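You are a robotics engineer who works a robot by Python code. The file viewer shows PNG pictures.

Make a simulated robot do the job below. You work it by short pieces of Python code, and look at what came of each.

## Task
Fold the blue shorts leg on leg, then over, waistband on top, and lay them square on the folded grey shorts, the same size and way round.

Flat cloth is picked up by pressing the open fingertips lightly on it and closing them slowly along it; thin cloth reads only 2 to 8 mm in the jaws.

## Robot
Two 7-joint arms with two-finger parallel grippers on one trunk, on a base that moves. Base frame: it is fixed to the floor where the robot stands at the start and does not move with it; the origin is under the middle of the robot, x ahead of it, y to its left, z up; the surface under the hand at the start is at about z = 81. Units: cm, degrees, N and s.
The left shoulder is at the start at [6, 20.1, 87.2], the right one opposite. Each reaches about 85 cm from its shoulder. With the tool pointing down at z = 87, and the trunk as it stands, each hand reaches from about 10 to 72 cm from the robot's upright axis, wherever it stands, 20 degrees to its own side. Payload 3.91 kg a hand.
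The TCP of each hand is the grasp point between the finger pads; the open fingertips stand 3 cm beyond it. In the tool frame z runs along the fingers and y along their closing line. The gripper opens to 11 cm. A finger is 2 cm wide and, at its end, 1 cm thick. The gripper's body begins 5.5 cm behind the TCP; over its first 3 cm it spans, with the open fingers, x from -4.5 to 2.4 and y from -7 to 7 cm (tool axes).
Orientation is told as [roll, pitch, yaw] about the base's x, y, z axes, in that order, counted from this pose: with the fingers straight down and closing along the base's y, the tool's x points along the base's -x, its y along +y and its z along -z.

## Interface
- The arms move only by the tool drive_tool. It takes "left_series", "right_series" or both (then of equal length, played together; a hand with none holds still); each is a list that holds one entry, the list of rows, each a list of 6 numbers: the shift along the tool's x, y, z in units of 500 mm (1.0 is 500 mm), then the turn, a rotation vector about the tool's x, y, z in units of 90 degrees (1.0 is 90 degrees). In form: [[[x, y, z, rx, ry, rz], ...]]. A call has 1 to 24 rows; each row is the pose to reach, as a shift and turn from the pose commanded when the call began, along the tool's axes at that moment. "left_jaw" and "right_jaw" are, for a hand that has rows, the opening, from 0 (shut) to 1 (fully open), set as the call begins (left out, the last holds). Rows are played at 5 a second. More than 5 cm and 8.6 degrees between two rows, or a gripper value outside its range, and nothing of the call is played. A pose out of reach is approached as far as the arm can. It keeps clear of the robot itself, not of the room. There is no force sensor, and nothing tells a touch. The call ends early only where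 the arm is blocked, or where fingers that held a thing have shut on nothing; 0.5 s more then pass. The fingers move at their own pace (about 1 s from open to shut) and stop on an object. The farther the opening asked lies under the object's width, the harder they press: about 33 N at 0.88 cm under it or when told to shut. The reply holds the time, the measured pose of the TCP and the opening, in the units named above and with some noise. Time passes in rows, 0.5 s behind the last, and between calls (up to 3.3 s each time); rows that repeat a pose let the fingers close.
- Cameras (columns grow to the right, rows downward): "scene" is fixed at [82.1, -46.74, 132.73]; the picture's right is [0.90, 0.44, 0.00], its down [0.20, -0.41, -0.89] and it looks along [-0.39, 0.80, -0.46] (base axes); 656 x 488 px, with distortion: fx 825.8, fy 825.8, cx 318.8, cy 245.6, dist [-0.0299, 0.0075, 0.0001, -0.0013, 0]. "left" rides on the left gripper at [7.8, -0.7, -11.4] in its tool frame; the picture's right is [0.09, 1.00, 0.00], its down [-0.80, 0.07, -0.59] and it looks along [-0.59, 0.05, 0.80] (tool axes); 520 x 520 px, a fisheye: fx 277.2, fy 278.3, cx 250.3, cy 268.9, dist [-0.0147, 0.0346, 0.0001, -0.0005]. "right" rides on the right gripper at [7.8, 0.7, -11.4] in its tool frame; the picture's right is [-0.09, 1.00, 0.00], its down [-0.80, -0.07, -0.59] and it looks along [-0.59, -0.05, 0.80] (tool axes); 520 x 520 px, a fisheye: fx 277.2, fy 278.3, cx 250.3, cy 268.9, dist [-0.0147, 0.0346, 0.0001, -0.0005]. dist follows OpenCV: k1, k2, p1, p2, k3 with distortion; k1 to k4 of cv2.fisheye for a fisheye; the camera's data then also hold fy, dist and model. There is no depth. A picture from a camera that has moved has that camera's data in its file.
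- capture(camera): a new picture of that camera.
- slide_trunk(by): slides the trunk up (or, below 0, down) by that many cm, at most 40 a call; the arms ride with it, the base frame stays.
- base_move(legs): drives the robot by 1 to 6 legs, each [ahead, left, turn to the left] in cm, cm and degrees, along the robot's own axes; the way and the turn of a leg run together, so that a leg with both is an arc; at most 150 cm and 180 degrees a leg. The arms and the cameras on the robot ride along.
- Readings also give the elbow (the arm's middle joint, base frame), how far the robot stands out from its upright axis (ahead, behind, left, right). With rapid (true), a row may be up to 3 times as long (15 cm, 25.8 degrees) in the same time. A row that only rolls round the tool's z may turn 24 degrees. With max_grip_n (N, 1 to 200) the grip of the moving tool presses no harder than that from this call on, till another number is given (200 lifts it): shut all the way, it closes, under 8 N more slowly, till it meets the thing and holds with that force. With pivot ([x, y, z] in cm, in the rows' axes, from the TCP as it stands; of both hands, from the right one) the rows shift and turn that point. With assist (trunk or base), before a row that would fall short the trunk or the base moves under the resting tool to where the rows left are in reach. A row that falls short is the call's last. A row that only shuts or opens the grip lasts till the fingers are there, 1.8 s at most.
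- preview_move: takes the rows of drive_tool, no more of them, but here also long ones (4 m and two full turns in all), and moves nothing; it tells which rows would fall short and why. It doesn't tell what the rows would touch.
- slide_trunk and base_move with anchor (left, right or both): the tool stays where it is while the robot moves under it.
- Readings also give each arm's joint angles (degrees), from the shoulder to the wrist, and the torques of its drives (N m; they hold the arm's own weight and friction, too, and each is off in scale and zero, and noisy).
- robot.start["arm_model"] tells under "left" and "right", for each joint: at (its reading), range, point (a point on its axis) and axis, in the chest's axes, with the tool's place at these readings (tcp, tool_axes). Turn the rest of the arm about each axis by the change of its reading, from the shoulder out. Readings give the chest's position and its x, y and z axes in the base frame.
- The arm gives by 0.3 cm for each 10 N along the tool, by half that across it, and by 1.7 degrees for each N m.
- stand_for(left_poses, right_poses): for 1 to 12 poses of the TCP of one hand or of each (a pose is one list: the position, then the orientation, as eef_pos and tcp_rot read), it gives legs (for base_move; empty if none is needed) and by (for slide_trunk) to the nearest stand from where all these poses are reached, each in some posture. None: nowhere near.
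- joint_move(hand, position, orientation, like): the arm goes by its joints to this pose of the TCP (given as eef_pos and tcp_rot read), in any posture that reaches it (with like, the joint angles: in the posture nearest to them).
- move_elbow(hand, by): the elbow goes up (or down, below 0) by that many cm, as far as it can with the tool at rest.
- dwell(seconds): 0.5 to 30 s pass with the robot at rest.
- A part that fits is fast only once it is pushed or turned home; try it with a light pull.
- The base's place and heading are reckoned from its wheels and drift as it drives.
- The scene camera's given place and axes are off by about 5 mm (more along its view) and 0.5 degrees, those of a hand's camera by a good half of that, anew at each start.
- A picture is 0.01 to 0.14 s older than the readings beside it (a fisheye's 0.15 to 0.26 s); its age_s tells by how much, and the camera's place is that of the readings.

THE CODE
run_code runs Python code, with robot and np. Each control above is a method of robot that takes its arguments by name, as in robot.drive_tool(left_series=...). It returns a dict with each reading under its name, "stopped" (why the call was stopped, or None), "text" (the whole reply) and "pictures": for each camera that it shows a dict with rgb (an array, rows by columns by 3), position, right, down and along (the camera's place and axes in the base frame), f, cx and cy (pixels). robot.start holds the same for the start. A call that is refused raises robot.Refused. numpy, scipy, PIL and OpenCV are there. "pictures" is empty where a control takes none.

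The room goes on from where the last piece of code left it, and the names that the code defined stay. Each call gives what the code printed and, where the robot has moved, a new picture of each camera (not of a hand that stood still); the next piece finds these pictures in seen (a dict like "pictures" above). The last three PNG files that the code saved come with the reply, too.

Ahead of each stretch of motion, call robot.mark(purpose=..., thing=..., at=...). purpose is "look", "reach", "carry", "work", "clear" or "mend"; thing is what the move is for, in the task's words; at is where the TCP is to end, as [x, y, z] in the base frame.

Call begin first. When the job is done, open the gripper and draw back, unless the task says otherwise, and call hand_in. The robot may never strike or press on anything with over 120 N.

Request:
begin()

```text
The code runs in /workdir/runs/start0.
time: 0.0
left_eef_pos: [43.46, 24.5, 108.74]
left_tcp_rot: [0.0, 0.1, 0.0]
left_gripper_width: 11.0
left_joint angles: [-13.3, 14.8, 3.3, 59.6, -21.4, 110.2, 9.9]
left_joint torques: [-2.84, -5.38, 1.22, -8.52, 0.06, 0.02, -0.04]
left_elbow: [14.4, 29.5, 118.6]
right_eef_pos: [44.07, -6.51, 110.45]
right_tcp_rot: [0.0, 0.0, 0.1]
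right_gripper_width: 11.0
right_joint angles: [-40.4, 29.5, -8.5, 47.6, -13.8, 113.5, 28.2]
right_joint torques: [-3.72, -10.16, 1.13, -5.91, -0.03, 0.0, -0.03]
right_elbow: [18.7, -20.1, 118.6]
trunk travel left (down, up): [-31.6, 27.4]
robot x, y, heading: [0.03, -0.13, 0.0]
stands out: [49.0, 29.0, 36.0, 30.0]
chest position: [0.15, 0.04, 87.2]
chest axes: [[1.0, 0.0, -0.0017], [0.0, 1.0, -0.0005], [0.0017, 0.0005, 1.0]]
at 0 s; pictures: scene, right, left
```

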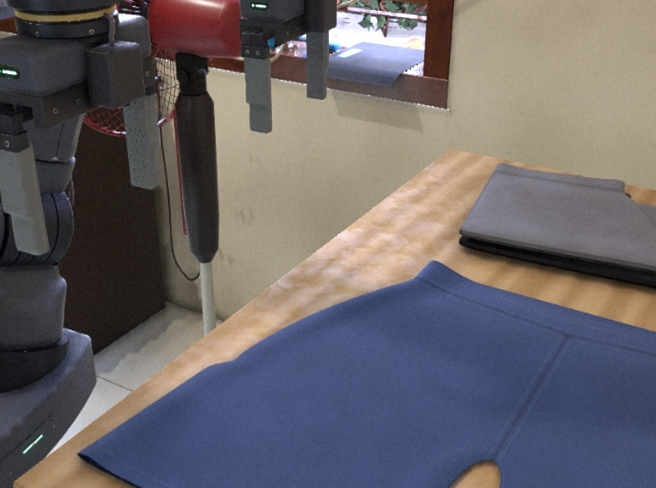

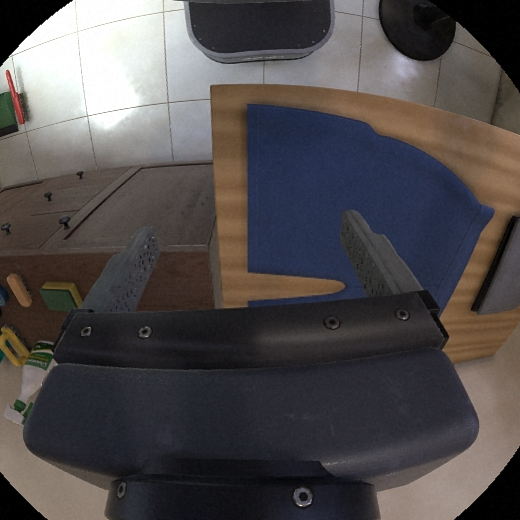

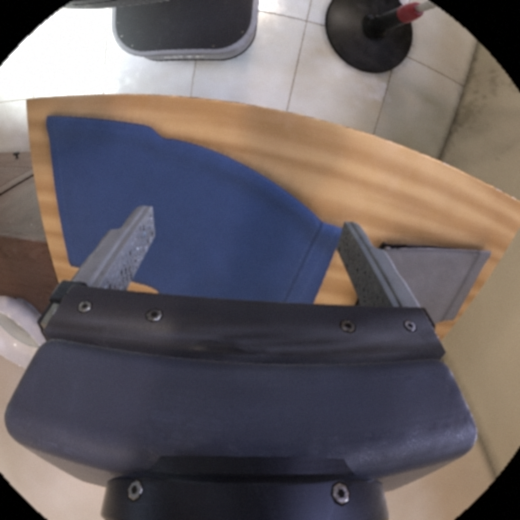

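```python
import cv2, numpy as np
from PIL import Image
print(robot.start.keys())
for k,v in robot.start['pictures'].items():
    print(k,{a:(b if a!='rgb' else b.shape) for a,b in v.items()})
print(robot.start['arm_model'])
print(robot.start['text'])
```

```text
dict_keys(['stopped', 'text', 'time', 'left_eef_pos', 'left_tcp_rot', 'left_gripper_width', 'left_joint angles', 'left_joint torques', 'left_elbow', 'right_eef_pos', 'right_tcp_rot', 'right_gripper_width', 'right_joint angles', 'right_joint torques', 'right_elbow', 'trunk travel left (down, up)', 'robot x, y, heading', 'stands out', 'chest position', 'chest axes', 'pictures', 'arm_model'])
scene {'position': array([ 82.1 , -46.74, 132.73]), 'right': array([0.8989, 0.4381, 0.    ]), 'down': array([ 0.2009, -0.4123, -0.8886]), 'along': array([-0.3893,  0.7988, -0.4586]), 'f': 825.8, 'cx': 318.8, 'cy': 245.6, 'fy': 825.8, 'dist': array([-0.0299,  0.0075,  0.0001, -0.0013,  0.    ]), 'model': 'radial', 'age_s': 0.033, 'rgb': (488, 656, 3)}
right {'position': array([ 36.16,  -5.83, 121.76]), 'right': array([ 8.730e-02,  9.962e-01, -5.000e-04]), 'down': array([ 0.8019, -0.07  ,  0.5934]), 'along': array([ 0.5911, -0.0522, -0.805 ]), 'f': 277.2, 'cx': 250.3, 'cy': 268.9, 'fy': 278.3, 'dist': array([-0.0147,  0.0346,  0.0001, -0.0005]), 'model': 'fisheye', 'age_s': 0.195, 'rgb': (520, 520, 3)}
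left {'position': array([ 35.68,  23.75, 120.1 ]), 'right': array([-8.770e-02,  9.961e-01, -8.000e-04]), 'down': array([0.8025, 0.0712, 0.5924]), 'along': array([ 0.5902,  0.0513, -0.8057]), 'f': 277.2, 'cx': 250.3, 'cy': 268.9, 'fy': 278.3, 'dist': array([-0.0147,  0.0346,  0.0001, -0.0005]), 'model': 'fisheye', 'age_s': 0.216, 'rgb': (520, 520, 3)}
{'left': {'at': [-13.27, 14.84, 3.35, 59.6, -21.43, 110.17, 9.89], 'range': [[-129.0, 129.0], [-84.0, 118.0], [-147.0, 147.0], [2.0, 152.0], [-164.0, 164.0], [-115.0, 115.0], [-172.0, 172.0]], 'point': [[5.88, 14.59, -15.08], [5.85, 20.1, 0.04], [8.36, 22.9, 9.46], [14.22, 29.42, 31.43], [23.45, 27.81, 34.89], [43.06, 24.38, 42.24], [43.07, 24.39, 35.24]], 'axis': [[-0.0016, 0.3425, 0.9395], [0.2301, 0.9145, -0.3329], [-0.2477, -0.2758, -0.9288], [0.2846, 0.8956, -0.3419], [-0.9241, 0.1615, -0.3463], [0.1718, 0.9851, 0.0009], [-0.0018, -0.0006, 1.0]], 'slides': [False, False, False, False, False, False, False], 'tcp': [43.09, 24.4, 21.74], 'tool_axes': [[-1.0, 0.0, -0.0018], [0.0, 1.0, 0.0006], [0.0018, 0.0006, -1.0]]}, 'right': {'at': [-40.41, 29.49, -8.48, 47.6, -13.79, 113.52, 28.18], 'range': [[-129.0, 129.0], [-84.0, 118.0], [-147.0, 147.0], [2.0, 152.0], [-164.0, 164.0], [-115.0, 115.0], [-172.0, 172.0]], 'point': [[5.88, -14.66, -15.09], [5.85, -20.18, 0.02], [9.64, -20.17, 9.43], [18.47, -20.15, 31.38], [26.52, -15.83, 35.39], [43.64, -6.63, 43.92], [43.66, -6.63, 36.92]], 'axis': [[0.0016, 0.3433, -0.9392], [-0.6487, 0.7151, 0.2603], [0.3733, 0.0009, 0.9277], [-0.5439, 0.8104, 0.218], [0.8067, 0.4333, 0.4019], [-0.473, 0.881, -0.0003], [0.0028, 0.0012, -1.0]], 'slides': [False, False, False, False, False, False, False], 'tcp': [43.7, -6.61, 23.42], 'tool_axes': [[-1.0, -0.0009, -0.0028], [-0.0009, 1.0, 0.0012], [0.0028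, 0.0012, -1.0]]}}
time: 0.0
left_eef_pos: [43.46, 24.5, 108.74]
left_tcp_rot: [0.0, 0.1, 0.0]
left_gripper_width: 11.0
left_joint angles: [-13.3, 14.8, 3.3, 59.6, -21.4, 110.2, 9.9]
left_joint torques: [-2.84, -5.38, 1.22, -8.52, 0.06, 0.02, -0.04]
left_elbow: [14.4, 29.5, 118.6]
right_eef_pos: [44.07, -6.51, 110.45]
right_tcp_rot: [0.0, 0.0, 0.1]
right_gripper_width: 11.0
right_joint angles: [-40.4, 29.5, -8.5, 47.6, -13.8, 113.5, 28.2]
right_joint torques: [-3.72, -10.16, 1.13, -5.91, -0.03, 0.0, -0.03]
right_elbow: [18.7, -20.1, 118.6]
trunk travel left (down, up): [-31.6, 27.4]
robot x, y, heading: [0.03, -0.13, 0.0]
stands out: [49.0, 29.0, 36.0, 30.0]
chest position: [0.15, 0.04, 87.2]
chest axes: [[1.0, 0.0, -0.0017], [0.0, 1.0, -0.0005], [0.0017, 0.0005, 1.0]]
at 0 s; pictures: none, as the robot has not moved
```

```python
from scipy.spatial.transform import Rotation as Rot
def proj(c,P):
    P=np.asarray(P,float); sh=P.shape[:-1]; P=P.reshape(-1,3)-c['position']
    X=P@c['right'];Y=P@c['down'];Z=P@c['along']
    d=c['dist']
    if c['model']=='fisheye':
        r=np.hypot(X,Y); th=np.arctan2(r,Z)
        td=th*(1+d[0]*th**2+d[1]*th**4+d[2]*th**6+d[3]*th**8)
        s=td/np.maximum(r,1e-9); u=X*s; v=Y*s
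        bad=th>1.5
    else:
        x=X/Z;y=Y/Z;r2=x*x+y*y
        k=1+d[0]*r2+d[1]*r2**2+d[4]*r2**3
        u=x*k+2*d[2]*x*y+d[3]*(r2+2*x*x); v=y*k+d[2]*(r2+2*y*y)+2*d[3]*x*y
        bad=(Z<=0)|(r2>1)
    o=np.stack([u*c['f']+c['cx'],v*c['fy']+c['cy']],-1); o[bad]=-100
    return o.reshape(sh+(2,))
def ray(c,uv):
    K=np.array([[c['f'],0,c['cx']],[0,c['fy'],c['cy']],[0,0,1]])
    if c['model']=='fisheye':
        d=c['dist'];u=(uv[0]-c['cx'])/c['f'];v=(uv[1]-c['cy'])/c['fy'];td=np.hypot(u,v);th=td
        for i in range(30): th=td/(1+d[0]*th**2+d[1]*th**4+d[2]*th**6+d[3]*th**8)
        r=np.array([u/td*np.sin(th),v/td*np.sin(th),np.cos(th)])
    else:
        p=cv2.undistortPoints(np.array([[uv]],float),K,np.array(c['dist']))[0,0]
        r=np.array([p[0],p[1],1]); r/=np.linalg.norm(r)
    return r[0]*c['right']+r[1]*c['down']+r[2]*c['along']
def hit(c,uv,z=81):
    r=ray(c,uv); return c['position']+r*(z-c['position'][2])/r[2]
def tri(*obs):
    A=np.zeros((3,3));b=np.zeros(3)
    for c,uv in obs:
        r=ray(c,uv);M=np.eye(3)-np.outer(r,r);A+=M;b+=M@c['position']
    P=np.linalg.solve(A,b)
    return P,[np.linalg.norm(np.cross(P-c['position'],ray(c,uv))) for c,uv in obs]
def top(c,z=81,xr=(20,100),yr=(-25,80),s=9,grid=True,step=10):
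    # picture up = +x, picture left = +y
    xs=xr[1]-np.arange(int((xr[1]-xr[0])*s))/s; ys=yr[1]-np.arange(int((yr[1]-yr[0])*s))/s
    X,Y=np.meshgrid(xs,ys,indexing='ij')
    uv=proj(c,np.stack([X,Y,np.full_like(X,z)],-1)).astype(np.float32)
    im=cv2.remap(np.ascontiguousarray(c['rgb']),uv[...,0],uv[...,1],cv2.INTER_CUBIC)
    if grid:
        o=im.copy()
        for x in range(int(np.ceil(xr[0]/step))*step,int(xr[1])+1,step):
            r=int(round((xr[1]-x)*s)); cv2.line(o,(0,r),(im.shape[1],r),(255,255,0),1); cv2.putText(im,str(x),(2,r-2),0,0.45,(255,255,255),1);cv2.putText(o,str(x),(2,r-2),0,0.45,(255,255,255),1)
        for y in range(int(np.ceil(yr[0]/step))*step,int(yr[1])+1,step):
            q=int(round((yr[1]-y)*s)); cv2.line(o,(q,0),(q,im.shape[0]),(255,255,0),1); cv2.putText(im,str(y),(q+2,12),0,0.45,(255,255,255),1); cv2.putText(o,str(y),(q+2,12),0,0.45,(255,255,255),1)
        im=cv2.addWeighted(im,0.7,o,0.3,0)
    return im
def save(im,n): Image.fromarray(im).save(n)
S0=robot.start['pictures']
for k in S0: save(top(S0[k]),f'top_{k}.png')
```

```text
at 0 s; pictures: top_scene.png, top_right.png, top_left.png
```

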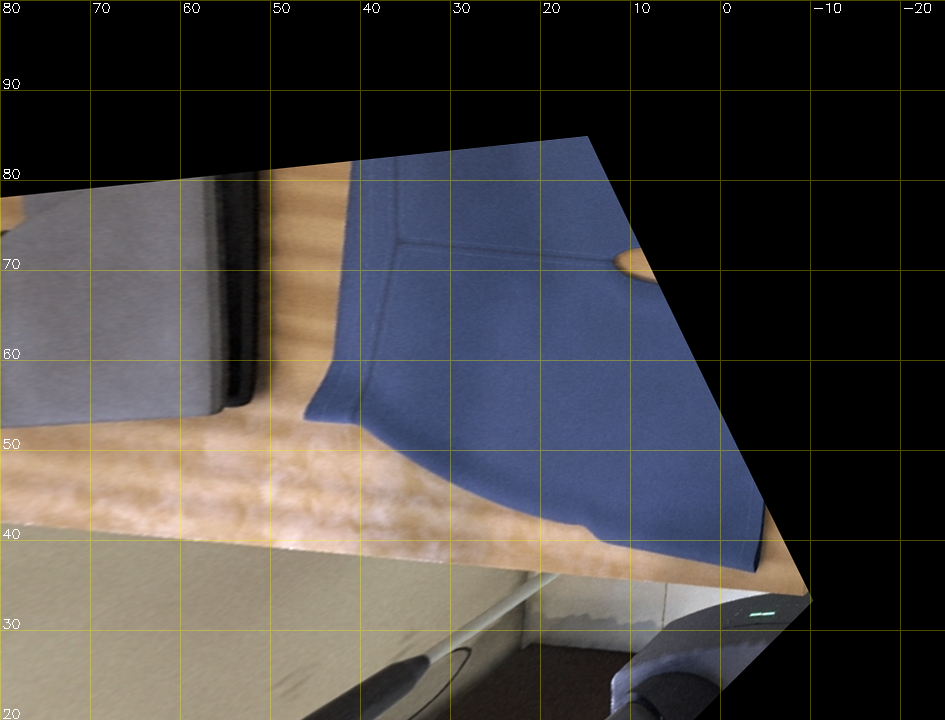

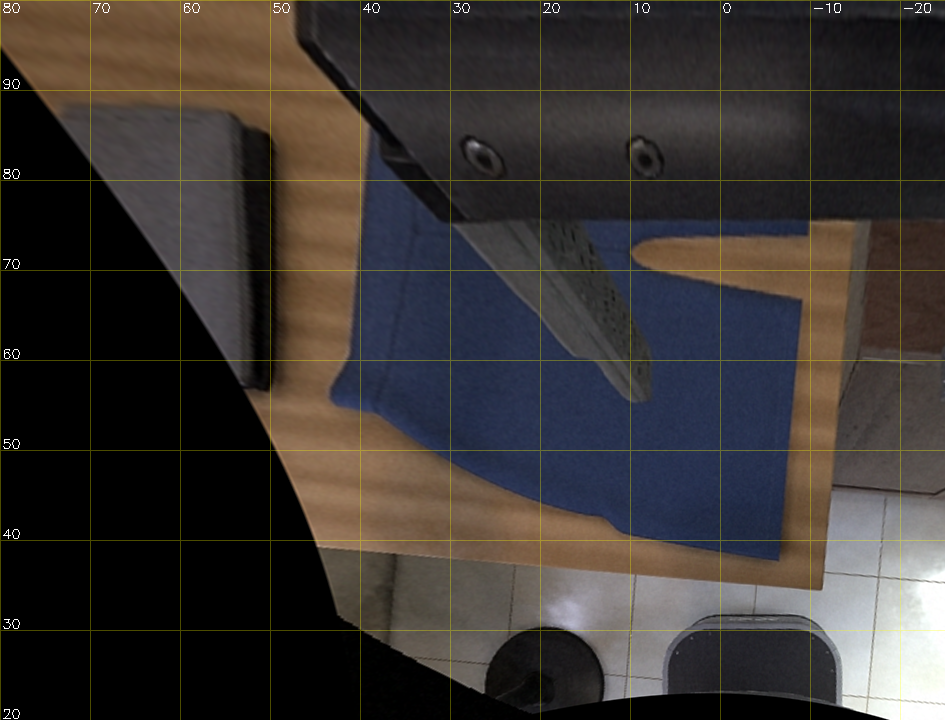

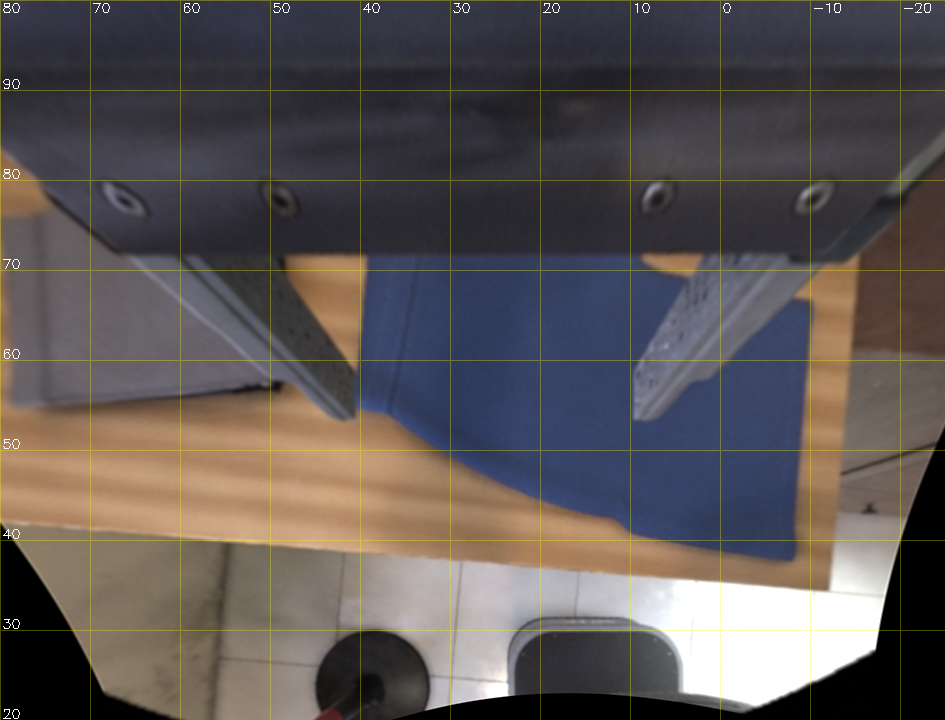

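```python
def crop(c,box,s=4,name=None,gain=1.0,ticks=20):
    x0,y0,x1,y1=box
    im=cv2.resize(np.ascontiguousarray(c['rgb'][y0:y1,x0:x1]),None,fx=s,fy=s,interpolation=cv2.INTER_CUBIC)
    im=np.clip(im.astype(float)*gain,0,255).astype(np.uint8)
    for x in range((x0//ticks+1)*ticks,x1,ticks):
        q=int((x-x0+0.5)*s); cv2.line(im,(q,0),(q,8),(255,255,0),1); cv2.putText(im,str(x),(q-12,20),0,0.4,(255,255,0),1)
    for y in range((y0//ticks+1)*ticks,y1,ticks):
        q=int((y-y0+0.5)*s); cv2.line(im,(0,q),(8,q),(255,255,0),1); cv2.putText(im,str(y),(10,q+4),0,0.4,(255,255,0),1)
    if name: save(im,name)
    return im
crop(S0['scene'],(400,130,656,340),4,'a.png',1.3)
crop(S0['right'],(180,0,520,380),3,'b.png',1.3)
crop(S0['left'],(0,0,520,350),2,'c.png',1.1);
```

```text
at 0 s; pictures: a.png, b.png, c.png
```

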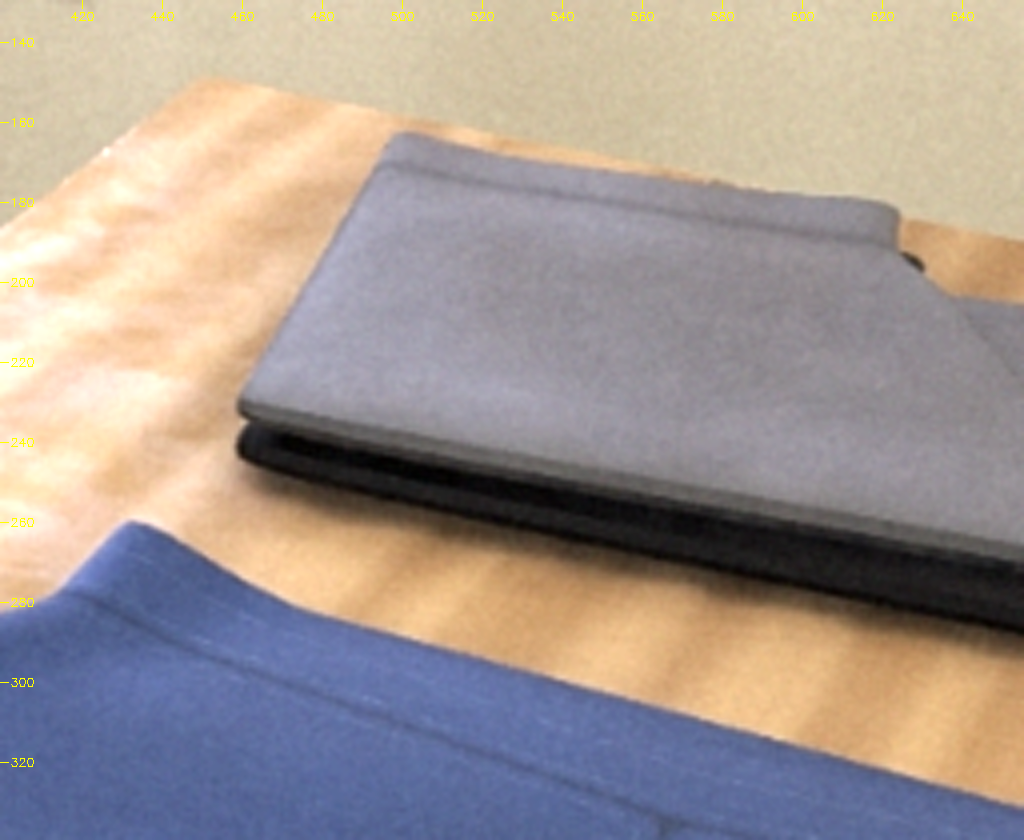

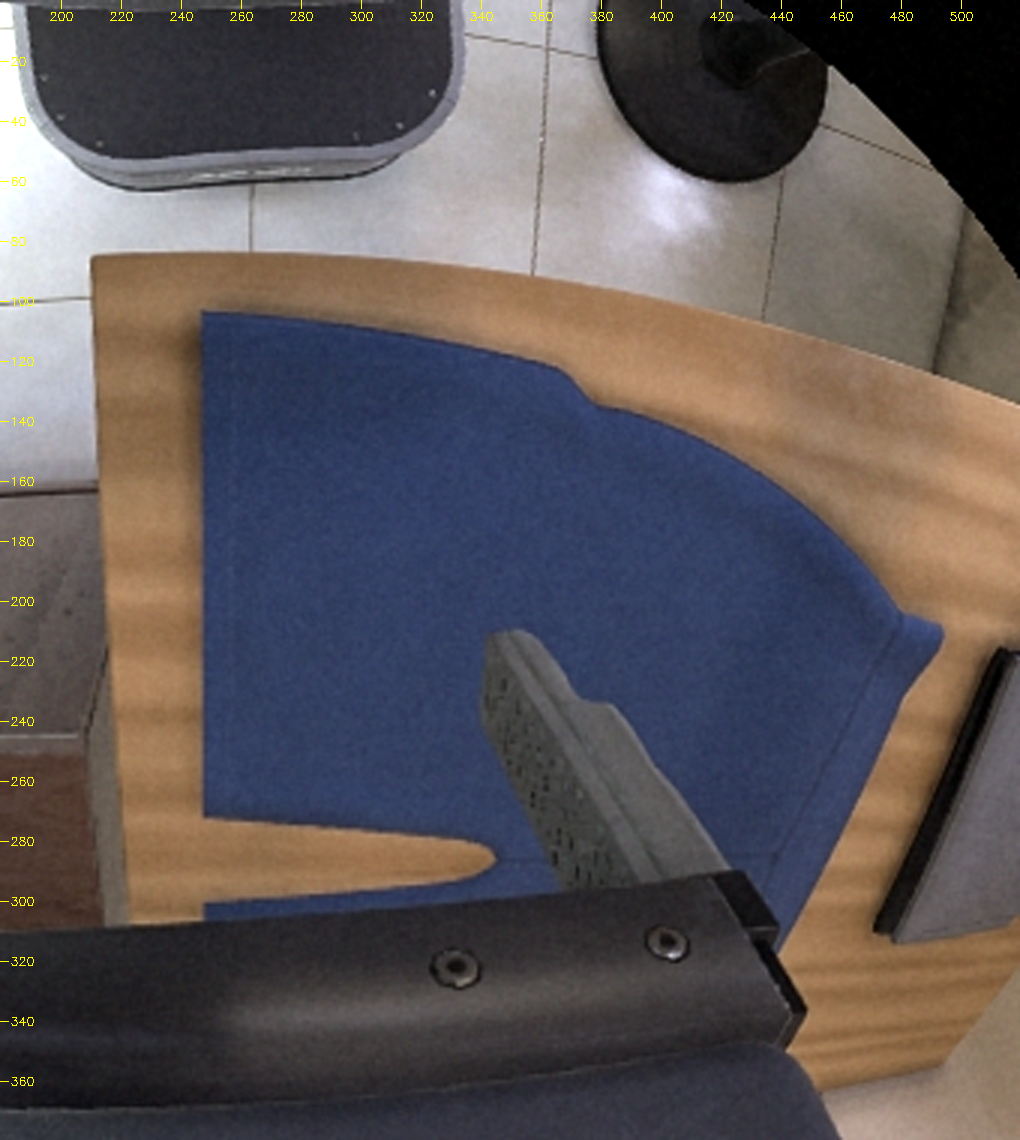

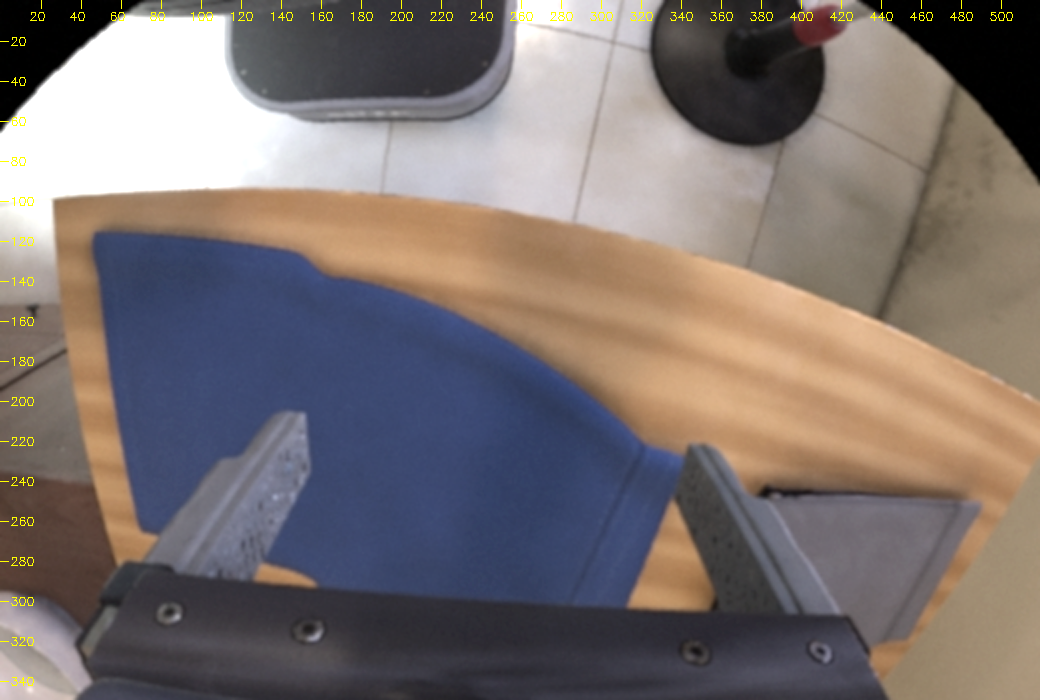

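```python
sc,R0,L0=S0['scene'],S0['right'],S0['left']
np.set_printoptions(precision=2,suppress=True)
print('table corner',tri((R0,(210,85)),(L0,(26.5,98.5)),(sc,(16,484))))
print('table corner RL',tri((R0,(210,85)),(L0,(26.5,98.5))))
print('hem corner',tri((R0,(246.7,103)),(L0,(46,115.5)),(sc,(78,454))))
print('hem corner RL',tri((R0,(246.7,103)),(L0,(46,115.5))))
print('hem inner RL',tri((R0,(247,272)),(L0,(68,264))))
print('crotch',tri((R0,(344.5,286)),(L0,(158,292)),(sc,(494,460))))
print('waist corner',tri((R0,(494,209)),(sc,(432,259.5))))
print('waist seam',tri((R0,(481,204)),(sc,(414,277)),(L0,(322,221))))
print('waist seam RL',tri((R0,(481,204)),(L0,(322,221))))
print('notch',tri((R0,(378,134)),(sc,(237,359)),(L0,(165,137))))
print('grey waist near',tri((sc,(498,163)),(L0,(489,250))))
print('grey fold near',tri((sc,(459,230)),(L0,(384,248)),(R0,(516,217))))
print('black fold near',tri((sc,(459,241)),(L0,(381,245)),(R0,(512,215))))
print('grey waist far',tri((sc,(624,181)),(L0,(453,318))))
print('fan',tri((R0,(418,20)),(L0,(370,25))))
for uv in [(379,10),(424,60),(455,25),(400,52)]: print('fanbase',hit(R0,uv,2))
for uv in [(325,20),(378,72),(412,35),(345,62)]: print('fanbase',hit(L0,uv,2))
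print('wall',hit(L0,(441,157),0),hit(L0,(475,50),0))
print('base front',tri((R0,(262,52)),(L0,(190,49))))
print('table far left',hit(sc,(452,149),81),hit(R0,(494,355),81), hit(R0,(455,363),81))
print('cab',hit(R0,(211,164),0),hit(R0,(20,187),0))
print('grey far fold',hit(R0,(478,313),84),hit(R0,(519,306),84), hit(R0,(471,309),82))
```

```text
table corner (array([ 34.71, -10.65,  82.21]), [np.float64(0.4830694863993255), np.float64(0.40080963905845624), np.float64(0.7849094629772407)])
table corner RL (array([ 34.41, -11.17,  81.78]), [np.float64(0.09945726284681346), np.float64(0.09956370193115041)])
hem corner (array([37.85, -6.12, 83.2 ]), [np.float64(0.41193700515351545), np.float64(0.4027032476011585), np.float64(0.7812781545828997)])
hem corner RL (array([37.56, -6.46, 83.07]), [np.float64(0.04999920409107457), np.float64(0.05022459138719123)])
hem inner RL (array([65.04, -9.  , 82.97]), [np.float64(0.17936190693459472), np.float64(0.17946690603112236)])
crotch (array([71.  ,  9.57, 82.33]), [np.float64(0.20446465599782152), np.float64(0.6816337413329987), np.float64(0.877756094599137)])
waist corner (array([54.64, 41.45, 83.07]), [np.float64(0.5928346189154549), np.float64(0.5928029206950857)])
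waist seam (array([53.59, 36.76, 82.75]), [np.float64(0.1665370178223763), np.float64(0.7914596779856851), np.float64(0.6441753781942949)])
waist seam RL (array([53.1 , 36.21, 83.04]), [np.float64(0.1717248417214455), np.float64(0.17179180955513004)])
notch (array([42.59, 12.85, 82.46]), [np.float64(0.5092168012587573), np.float64(0.9361142857220339), np.float64(0.4827462960169931)])
grey waist near (array([53.84, 75.02, 83.91]), [np.float64(0.7649471845368367), np.float64(0.7649647158783316)])
grey fold near (array([55.81, 47.84, 84.42]), [np.float64(0.8832760374402411), np.float64(0.28350313721808745), np.float64(0.6285912051695589)])
black fold near (array([56.01, 47.91, 83.01]), [np.float64(0.6879209797856735), np.float64(0.22668070286377512), np.float64(0.5165636856922886)])
grey waist far (array([73.07, 76.5 , 83.94]), [np.float64(0.6000790180023643), np.float64(0.6001099047169164)])
fan (array([ 0.03, 67.58,  3.27]), [np.float64(1.36403305239902), np.float64(1.3640598454359318)])
fanbase [-0.39 49.54  2.  ]
fanbase [18.71 71.45  2.  ]
fanbase [-0.67 87.98  2.  ]
fanbase [16.92 59.12  2.  ]
fanbase [ 0.9  49.63  2.  ]
fanbase [17.31 75.01  2.  ]
fanbase [-3.61 87.73  2.  ]
fanbase [16.76 60.07  2.  ]
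wall [ 46.7  119.88   0.  ] [-10.42 124.08   0.  ]
base front (array([19.8 , -0.19,  7.74]), [np.float64(0.5396026033657126), np.float64(0.5397280386538125)])
table far left [43.05 87.21 81.  ] [114.44  80.18  81.  ] [112.43  58.64  81.  ]
cab [ 66.28 -26.15   0.  ] [  56.4  -139.83    0.  ]
grey far fold [83.29 49.83 84.  ] [83.95 68.29 84.  ] [83.55 48.73 82.  ]
at 0 s; pictures: none, as the robot has not moved
```

```python
crop(sc,(0,340,260,488),4,'a.png',1.4)
crop(sc,(380,240,656,488),4,'b.png',1.4)
crop(sc,(0,0,340,480),2,'c.png',1.6)
print('bolts',tri((R0,(324,30)),(L0,(242,32))),tri((R0,(194,25)),(L0,(120,36))),tri((R0,(213,47)),(L0,(133,46))),tri((R0,(298,44)),(L0,(213,46))))
for uv in [(195,30),(130,135),(200,90),(205,260),(85,110),(150,10)]:
    r=ray(sc,uv); t=(68-sc['position'][1])/r[1]; print(uv,sc['position']+t*r)
```

```text
bolts (array([15.53, 19.4 , 25.12]), [np.float64(0.10125260443339495), np.float64(0.10194742182104588)]) (array([ 13.39, -20.95,  25.81]), [np.float64(2.375338481326839), np.float64(2.3753112856078458)]) (array([ 19.21, -16.53,  23.42]), [np.float64(0.1739471751384473), np.float64(0.17417325750119908)]) (array([20.53, 10.7 , 24.69]), [np.float64(0.1703544491389019), np.float64(0.1707144168232452)])
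(195, 30) [  3.39  68.   101.89]
(130, 135) [-12.57  68.    81.07]
(200, 90) [ 3.59 68.   91.7 ]
(205, 260) [ 2.13 68.   58.34]
(85, 110) [-22.59  68.    84.46]
(150, 10) [ -5.44  68.   104.39]
at 0 s; pictures: a.png, b.png, c.png
```

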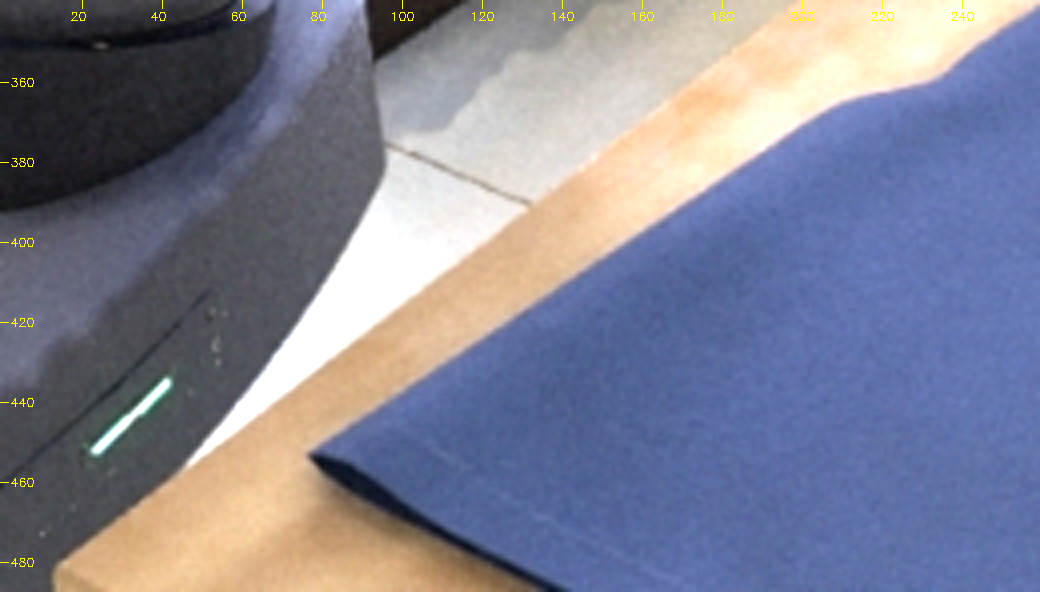

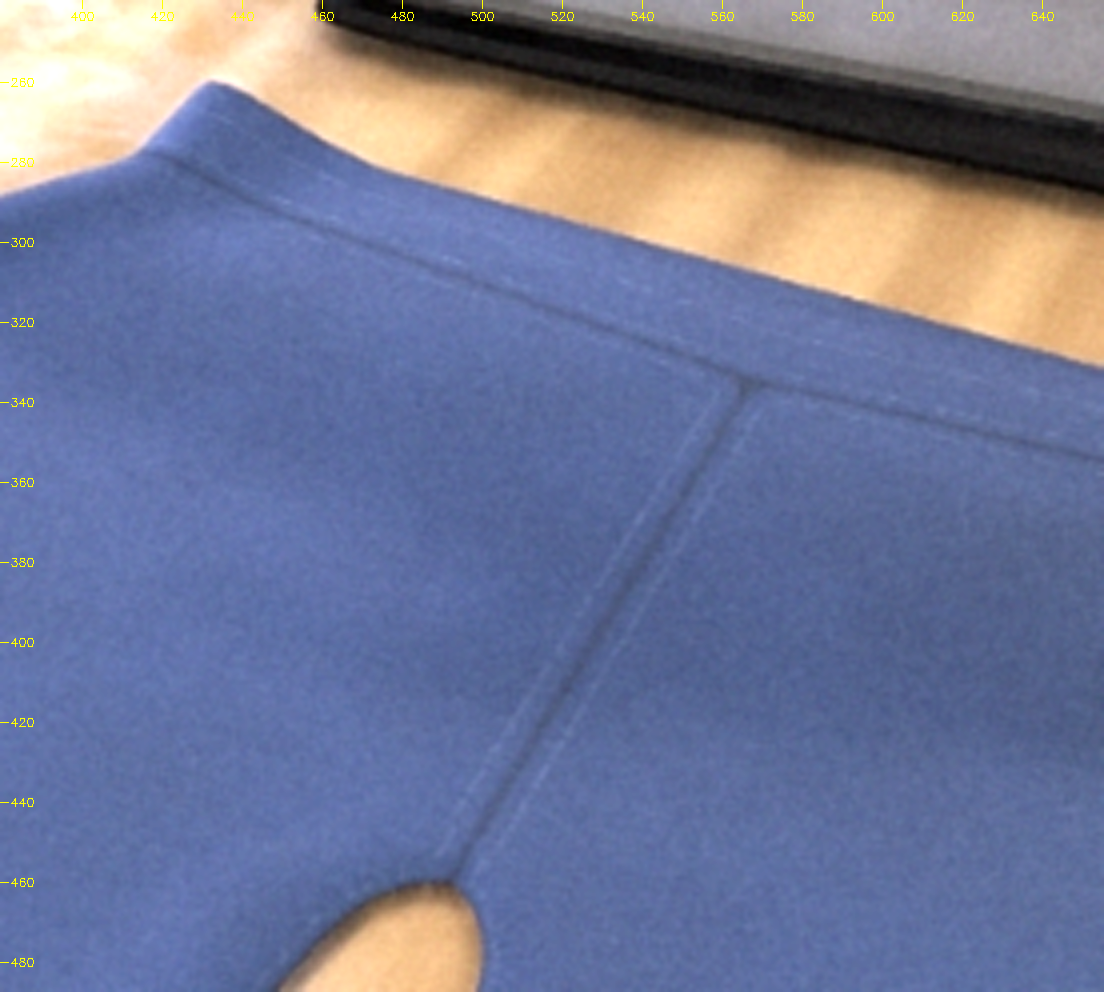

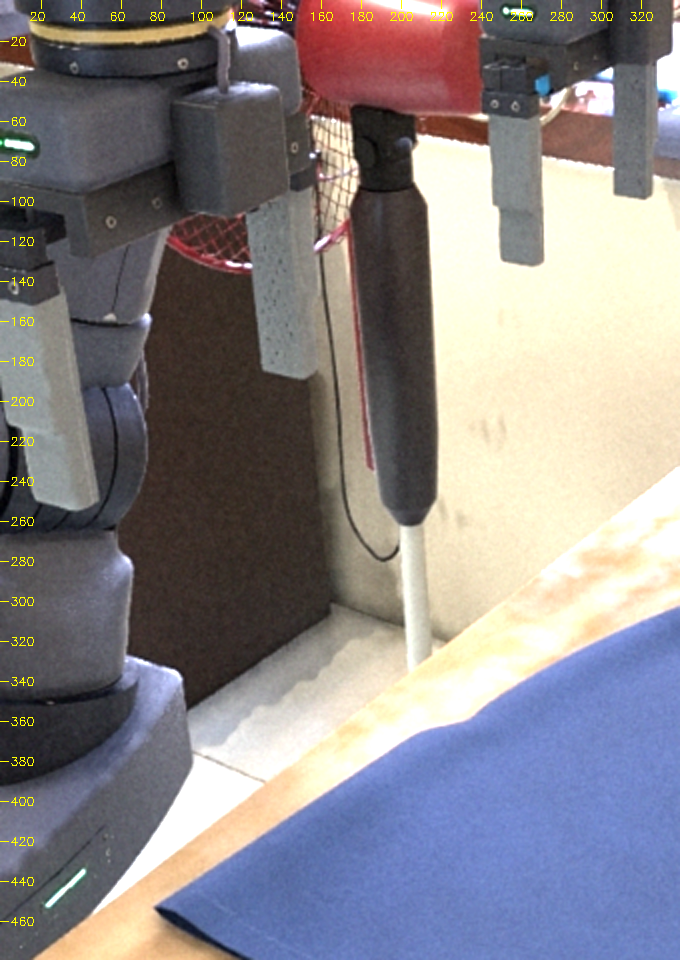

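```python
ims=[top(S0[k],z=84.2,xr=(45,95),yr=(40,85),s=8,step=5) for k in ['scene','right','left']]
save(np.hstack(ims),'a.png')
ims=[top(S0[k],z=82.7,xr=(30,90),yr=(-15,50),s=8,step=5) for k in ['scene','right']]
save(np.hstack(ims),'b.png')
for uv in [(498,163),(624,181),(623,191),(640,204),(655,205),(459,230),(655,267),(630,196)]: print(uv,hit(sc,uv,84.3),hit(sc,uv,83.7))
print('centre',hit(sc,(566,335),82.4),hit(sc,(494,460),82.4),hit(sc,(578,312),82.4),hit(R0,(344.5,286),82.4),hit(R0,(437,286),82.4))
print('hem in',hit(R0,(247,272),82.7),hit(R0,(247.5,300.5),82.7))
```

```text
(498, 163) [54.07 75.87 84.3 ] [53.72 77.38 83.7 ]
(624, 181) [73.25 77.11 84.3 ] [73.14 78.64 83.7 ]
(623, 191) [73.65 73.08 84.3 ] [73.55 74.56 83.7 ]
(640, 204) [76.51 69.32 84.3 ] [76.44 70.76 83.7 ]
(655, 205) [78.49 69.91 84.3 ] [78.45 71.36 83.7 ]
(459, 230) [55.76 49.85 84.3 ] [55.44 51.04 83.7 ]
(655, 267) [80.52 50.53 84.3 ] [80.5  51.73 83.7 ]
(630, 196) [74.84 71.63 84.3 ] [74.75 73.1  83.7 ]
centre [73.28 33.56 82.4 ] [71.5  10.48 82.4 ] [73.59 39.02 82.4 ] [70.71  9.38 82.4 ] [73.3 32.3 82.4]
hem in [65.47 -9.   82.7 ] [72.27 -9.55 82.7 ]
at 0 s; pictures: a.png, b.png
```

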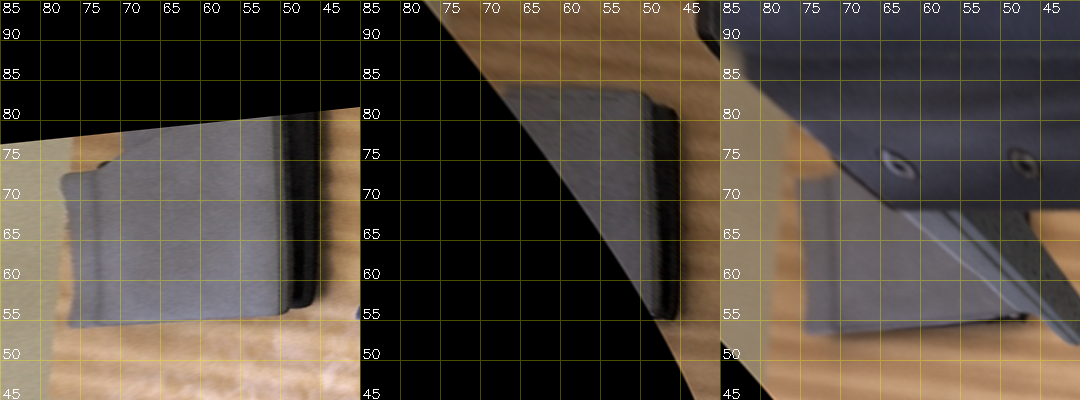

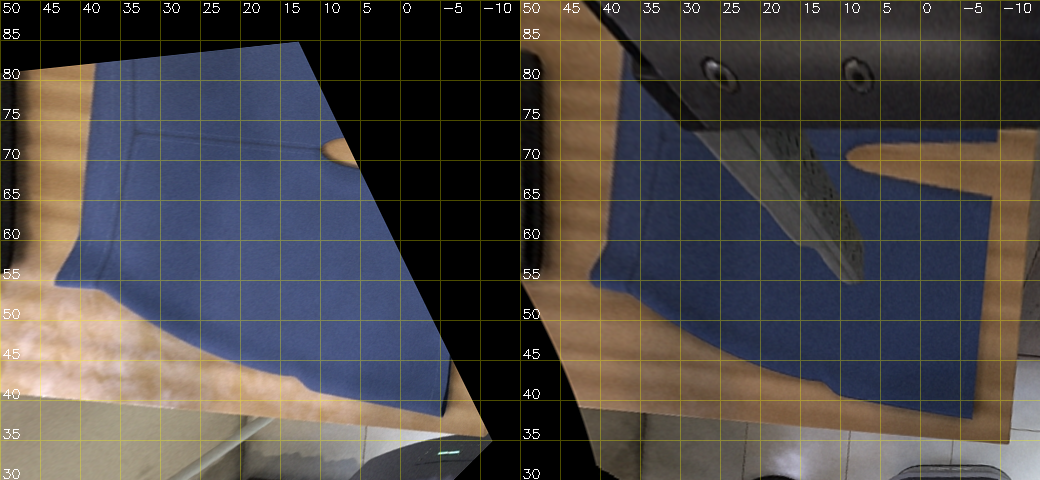

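```python
from scipy.optimize import least_squares
AM=robot.start['arm_model']
R_DOWN=np.diag([-1.,1,-1])
def Rrpy(rpy): return Rot.from_euler('xyz',rpy,degrees=True).as_matrix()@R_DOWN
def rpyR(R): return Rot.from_matrix(R@R_DOWN.T).as_euler('xyz',degrees=True)
def Rx(a): return Rot.from_euler('x',a,degrees=True).as_matrix()
def Ry(a): return Rot.from_euler('y',a,degrees=True).as_matrix()
def Rz(a): return Rot.from_euler('z',a,degrees=True).as_matrix()
def fk(h,q):
    m=AM[h];R=np.eye(3);t=np.zeros(3);pts=[]
    for i in range(7):
        p=np.array(m['point'][i]);a=np.array(m['axis'][i]);a=a/np.linalg.norm(a)
        pts.append(R@p+t)
        Ri=Rot.from_rotvec(a*np.radians(q[i]-m['at'][i])).as_matrix()
        t=t+R@(p-Ri@p);R=R@Ri
    return R@np.array(m['tcp'])+t,R@np.array(m['tool_axes']).T,pts
def ik(h,P,R,base=(0,0,0),cz=87.2,q0=None):
    B=Rz(base[2]);Pl=B.T@(np.array(P,float)-np.array([base[0],base[1],cz]));Rl=B.T@R
    m=AM[h];lo,hi=np.array(m['range']).T
    q0=np.array(m['at'] if q0 is None else q0,float)
    def f(q):
        p,r,_=fk(h,q);return np.r_[p-Pl,20*Rot.from_matrix(r@Rl.T).as_rotvec(),0.002*(q-q0)]
    s=least_squares(f,np.clip(q0,lo+3.1,hi-3.1),bounds=(lo+3,hi-3),max_nfev=60)
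    return s.x,np.linalg.norm(s.fun[:6])
RR=Rz(84)@R_DOWN; RL=Rz(-96)@R_DOWN
for base,cz in [((0,0,0),100),((7,15,0),100),((7,15,0),108)]:
    print(base,cz)
    q=None
    for P,t in [((39,-3.5,84.7),0),((30,-3,103),20),((45,-5,113),10),((65,-7,102),0),((74,-8,86),0),((74,-8,86),-15)]:
        q,e=ik('right',P,Ry(-t)@RR,base,cz,q);print(' R',P,t,q.round(),round(e,2))
    q=None
    for P,t in [((55,38.5,84.7),0),((40,40,97),20),((49,39,102),10),((67,37,86),0),((67,37,86),-15)]:
        q,e=ik('left',P,Ry(-t)@RL,base,cz,q);print(' L',P,t,q.round(),round(e,2))
```

```text
(0, 0, 0) 100
 R (39, -3.5, 84.7) 0 [-18.  40.  12. 110. -36.  47. -27.] 0.0
 R (30, -3, 103) 20 [-32.   8.  24. 119. -35.  63. -13.] 0.0
 R (45, -5, 113) 10 [-22.  24.  21.  77. -30.  87. -41.] 0.0
 R (65, -7, 102) 0 [-17.  69.  16.  12. -35. 105. -68.] 0.01
 R (74, -8, 86) 0 [-11.  86.  17.   5. -36.  87. -72.] 3.21
 R (74, -8, 86) -15 [-10.  86.  20.   5. -37.  94. -72.] 6.9
 L (55, 38.5, 84.7) 0 [ 28.  45.  19.  72. -37.  64. -95.] 0.0
 L (40, 40, 97) 20 [  38.    2.   13.  110.  -13.   42. -117.] 0.0
 L (49, 39, 102) 10 [  24.   18.   13.   82.  -23.   68. -104.] 0.0
 L (67, 37, 86) 0 [  14.   69.    8.   22.  -27.   85. -106.] 0.0
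 L (67, 37, 86) -15 [  12.   78.    7.    5.  -30.  102. -110.] 2.76
(7, 15, 0) 100
 R (39, -3.5, 84.7) 0 [ -7.  20.   0. 132. -35.  36. -46.] 0.0
 R (30, -3, 103) 20 [-20. -29.  15. 136. -22.  67. -46.] 0.0
 R (45, -5, 113) 10 [-14.  -0.   8.  95. -22.  83. -62.] 0.0
 R (65, -7, 102) 0 [ -4.  40.   5.  58. -23.  85. -73.] 0.0
 R (74, -8, 86) 0 [  2.  66.   4.  38. -24.  78. -79.] 0.0
 R (74, -8, 86) -15 [  1.  82.   4.   5. -25. 105. -85.] 1.31
 L (55, 38.5, 84.7) 0 [ 17.  37.  20.  98. -41.  54. -69.] 0.0
 L (40, 40, 97) 20 [ 12. -11.  13. 132. -26.  41. -81.] 0.0
 L (49, 39, 102) 10 [  7.   7.  15. 105. -26.  63. -79.] 0.0
 L (67, 37, 86) 0 [  5.  52.  10.  66. -30.  66. -81.] 0.0
 L (67, 37, 86) -15 [  4.  62.  10.  46. -27.  89. -86.] 0.0
(7, 15, 0) 108
 R (39, -3.5, 84.7) 0 [ -1.  36.  -0. 132. -60.  23. -25.] 0.0
 R (30, -3, 103) 20 [-22. -22.   9. 149. -31.  50. -37.] 0.0
 R (45, -5, 113) 10 [-15.   1.   2. 108. -24.  69. -60.] 0.0
 R (65, -7, 102) 0 [ -3.  43.   1.  67. -22.  73. -73.] 0.0
 R (74, -8, 86) 0 [  3.  72.   1.  39. -22.  70. -79.] 0.0
 R (74, -8, 86) -15 [  3.  89.   2.   5. -22.  99. -85.] 1.14
 L (55, 38.5, 84.7) 0 [ 19.  47.  19.  99. -50.  46. -63.] 0.0
 L (40, 40, 97) 20 [ 22.   1.  17. 140. -49.  23. -62.] 0.0
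 L (49, 39, 102) 10 [ 18.  14.  23. 113. -34.  50. -72.] 0.0
 L (67, 37, 86) 0 [ 10.  60.  15.  67. -39.  60. -77.] 0.0
 L (67, 37, 86) -15 [  9.  70.  16.  47. -35.  83. -84.] 0.0
at 0 s; pictures: none, as the robot has not moved
```

```python
from scipy.spatial.transform import Slerp
from scipy.interpolate import CubicSpline, PchipInterpolator
last=robot.start
CMD={}
def sync(r=None):
    r=r or last
    for h in ['left','right']: CMD[h]=(np.array(r[h+'_eef_pos'],float),Rrpy(r[h+'_tcp_rot']))
sync()
def show(r):
    for h in ['left','right']:
        print(h,'pos',r[h+'_eef_pos'],'cmd',CMD[h][0].round(2),'rot',r[h+'_tcp_rot'],'w',r[h+'_gripper_width'],'q',r[h+'_joint angles'],'tq',r[h+'_joint torques'],'elb',r[h+'_elbow'])
    print('stopped',r['stopped'],'base',r['robot x, y, heading'],'chest',r['chest position'],'t',r['time'])
def path(h,wps,n,ease=True):
    # wps: list of (P,R); equal parameter spacing, eased
    Ps=np.array([CMD[h][0]]+[np.array(w[0],float) for w in wps]);Rs=Rot.from_matrix([CMD[h][1]]+[w[1] for w in wps])
    k=np.linspace(0,1,len(Ps));u=np.arange(1,n+1)/n
    if ease: u=0.35*u+0.65*(3*u**2-2*u**3)
    u=np.clip(u,0,1)
    P=(CubicSpline(k,Ps,bc_type='natural')(u) if len(Ps)>2 else Ps[0]+np.outer(u,Ps[1]-Ps[0]))
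    return list(zip(P,Slerp(k,Rs)(u).as_matrix()))
def rows(h,poses):
    P0,R0_=CMD[h]
    return [[list(map(float,np.r_[R0_.T@(P-P0)/50,Rot.from_matrix(R0_.T@R).as_rotvec(degrees=True)/90])) for P,R in poses]]
def play(L=None,R=None,lj=None,rj=None,quiet=False,preview=False,**kw):
    global last
    a={}
    if L is not None: a['left_series']=rows('left',L)
    if R is not None: a['right_series']=rows('right',R)
    if preview: 
        r=robot.preview_move(**a);print(r['text']);return r
    if lj is not None: a['left_jaw']=lj/11
    if rj is not None: a['right_jaw']=rj/11
    r=robot.drive_tool(**a,**kw);last=r
    if L is not None: CMD['left']=(np.array(L[-1][0]),L[-1][1])
    if R is not None: CMD['right']=(np.array(R[-1][0]),R[-1][1])
    if not quiet or r['stopped']: show(r)
    if r['stopped']: print(r['text'])
    return r
def go(L=None,R=None,n=10,**kw):
    return play(path('left',L,n) if L else None,path('right',R,n) if R else None,**kw)
def YR(yaw,tilt=0,roll=0): return Rx(roll)@Ry(-tilt)@Rz(yaw)@R_DOWN
robot.mark(purpose='reach',thing='blue shorts: near waist corner (left hand) and near hem corner (right hand)',at=[40.5,-3.8,84.8])
Lw=[((55.5,38.0,95),YR(-92))];Rw=[((39.5,-4,95),YR(82))]
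go(Lw,Rw,n=15,preview=True)
r=go(Lw,Rw,n=15,lj=6,rj=6)
print(r['pictures'].keys())
```

```text
every row is in reach
left pos [55.41, 38.0, 95.11] cmd [55.5 38.  95. ] rot [0.1, -0.2, -91.9] w 5.95 q [12.9, 34.1, 10.5, 47.1, -25.8, 96.7, -99.8] tq [-4.35, -10.09, 0.97, -8.86, 0.08, 0.04, 0.02] elb [24.5, 33.7, 112.0]
right pos [39.42, -4.02, 95.05] cmd [39.5 -4.  95. ] rot [0.1, 0.1, 81.9] w 6.03 q [-32.0, 21.0, 6.3, 88.5, -18.1, 83.7, -39.6] tq [-3.6, -9.3, 1.94, -6.11, -0.01, 0.1, -0.02] elb [16.3, -24.9, 119.1]
stopped None base [0.03, -0.13, 0.0] chest [0.17, 0.06, 87.2] t 4.2
dict_keys([])
at 4 s; pictures: scene, right, left
```

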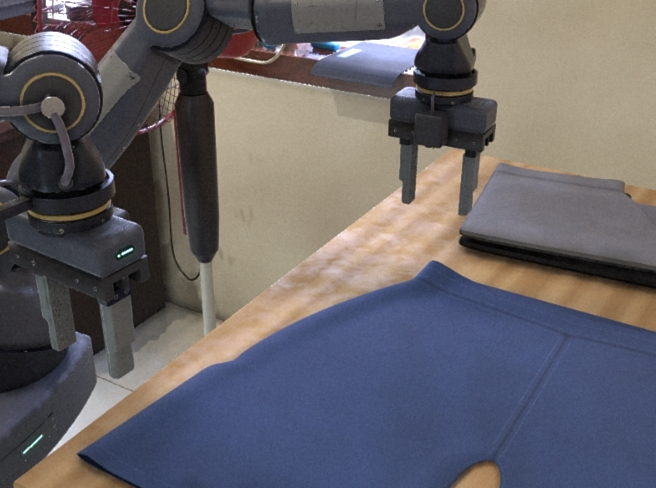

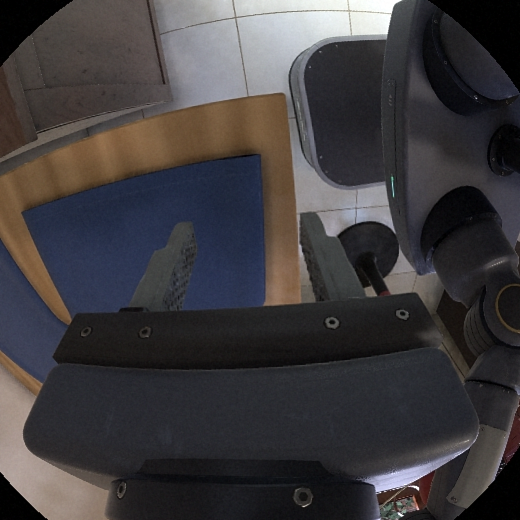

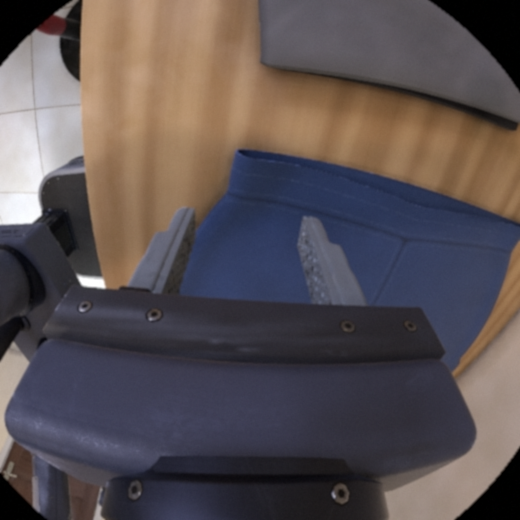

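```python
S1=dict(seen)
R1,L1=S1['right'],S1['left']
crop(R1,(160,60,330,200),6,'a.png',1.5,10)
crop(L1,(190,30,400,260),4,'b.png',1.5,10)
save(np.hstack([top(R1,z=82.5,xr=(25,110),yr=(-20,45),s=8,step=5),top(L1,z=82.5,xr=(25,110),yr=(5,70),s=8,step=5)]),'c.png')
print(R1['position'],L1['position'])
```

```text
[ 37.56 -11.62 106.37] [ 54.98  45.81 106.4 ]
at 4 s; pictures: a.png, b.png, c.png
```

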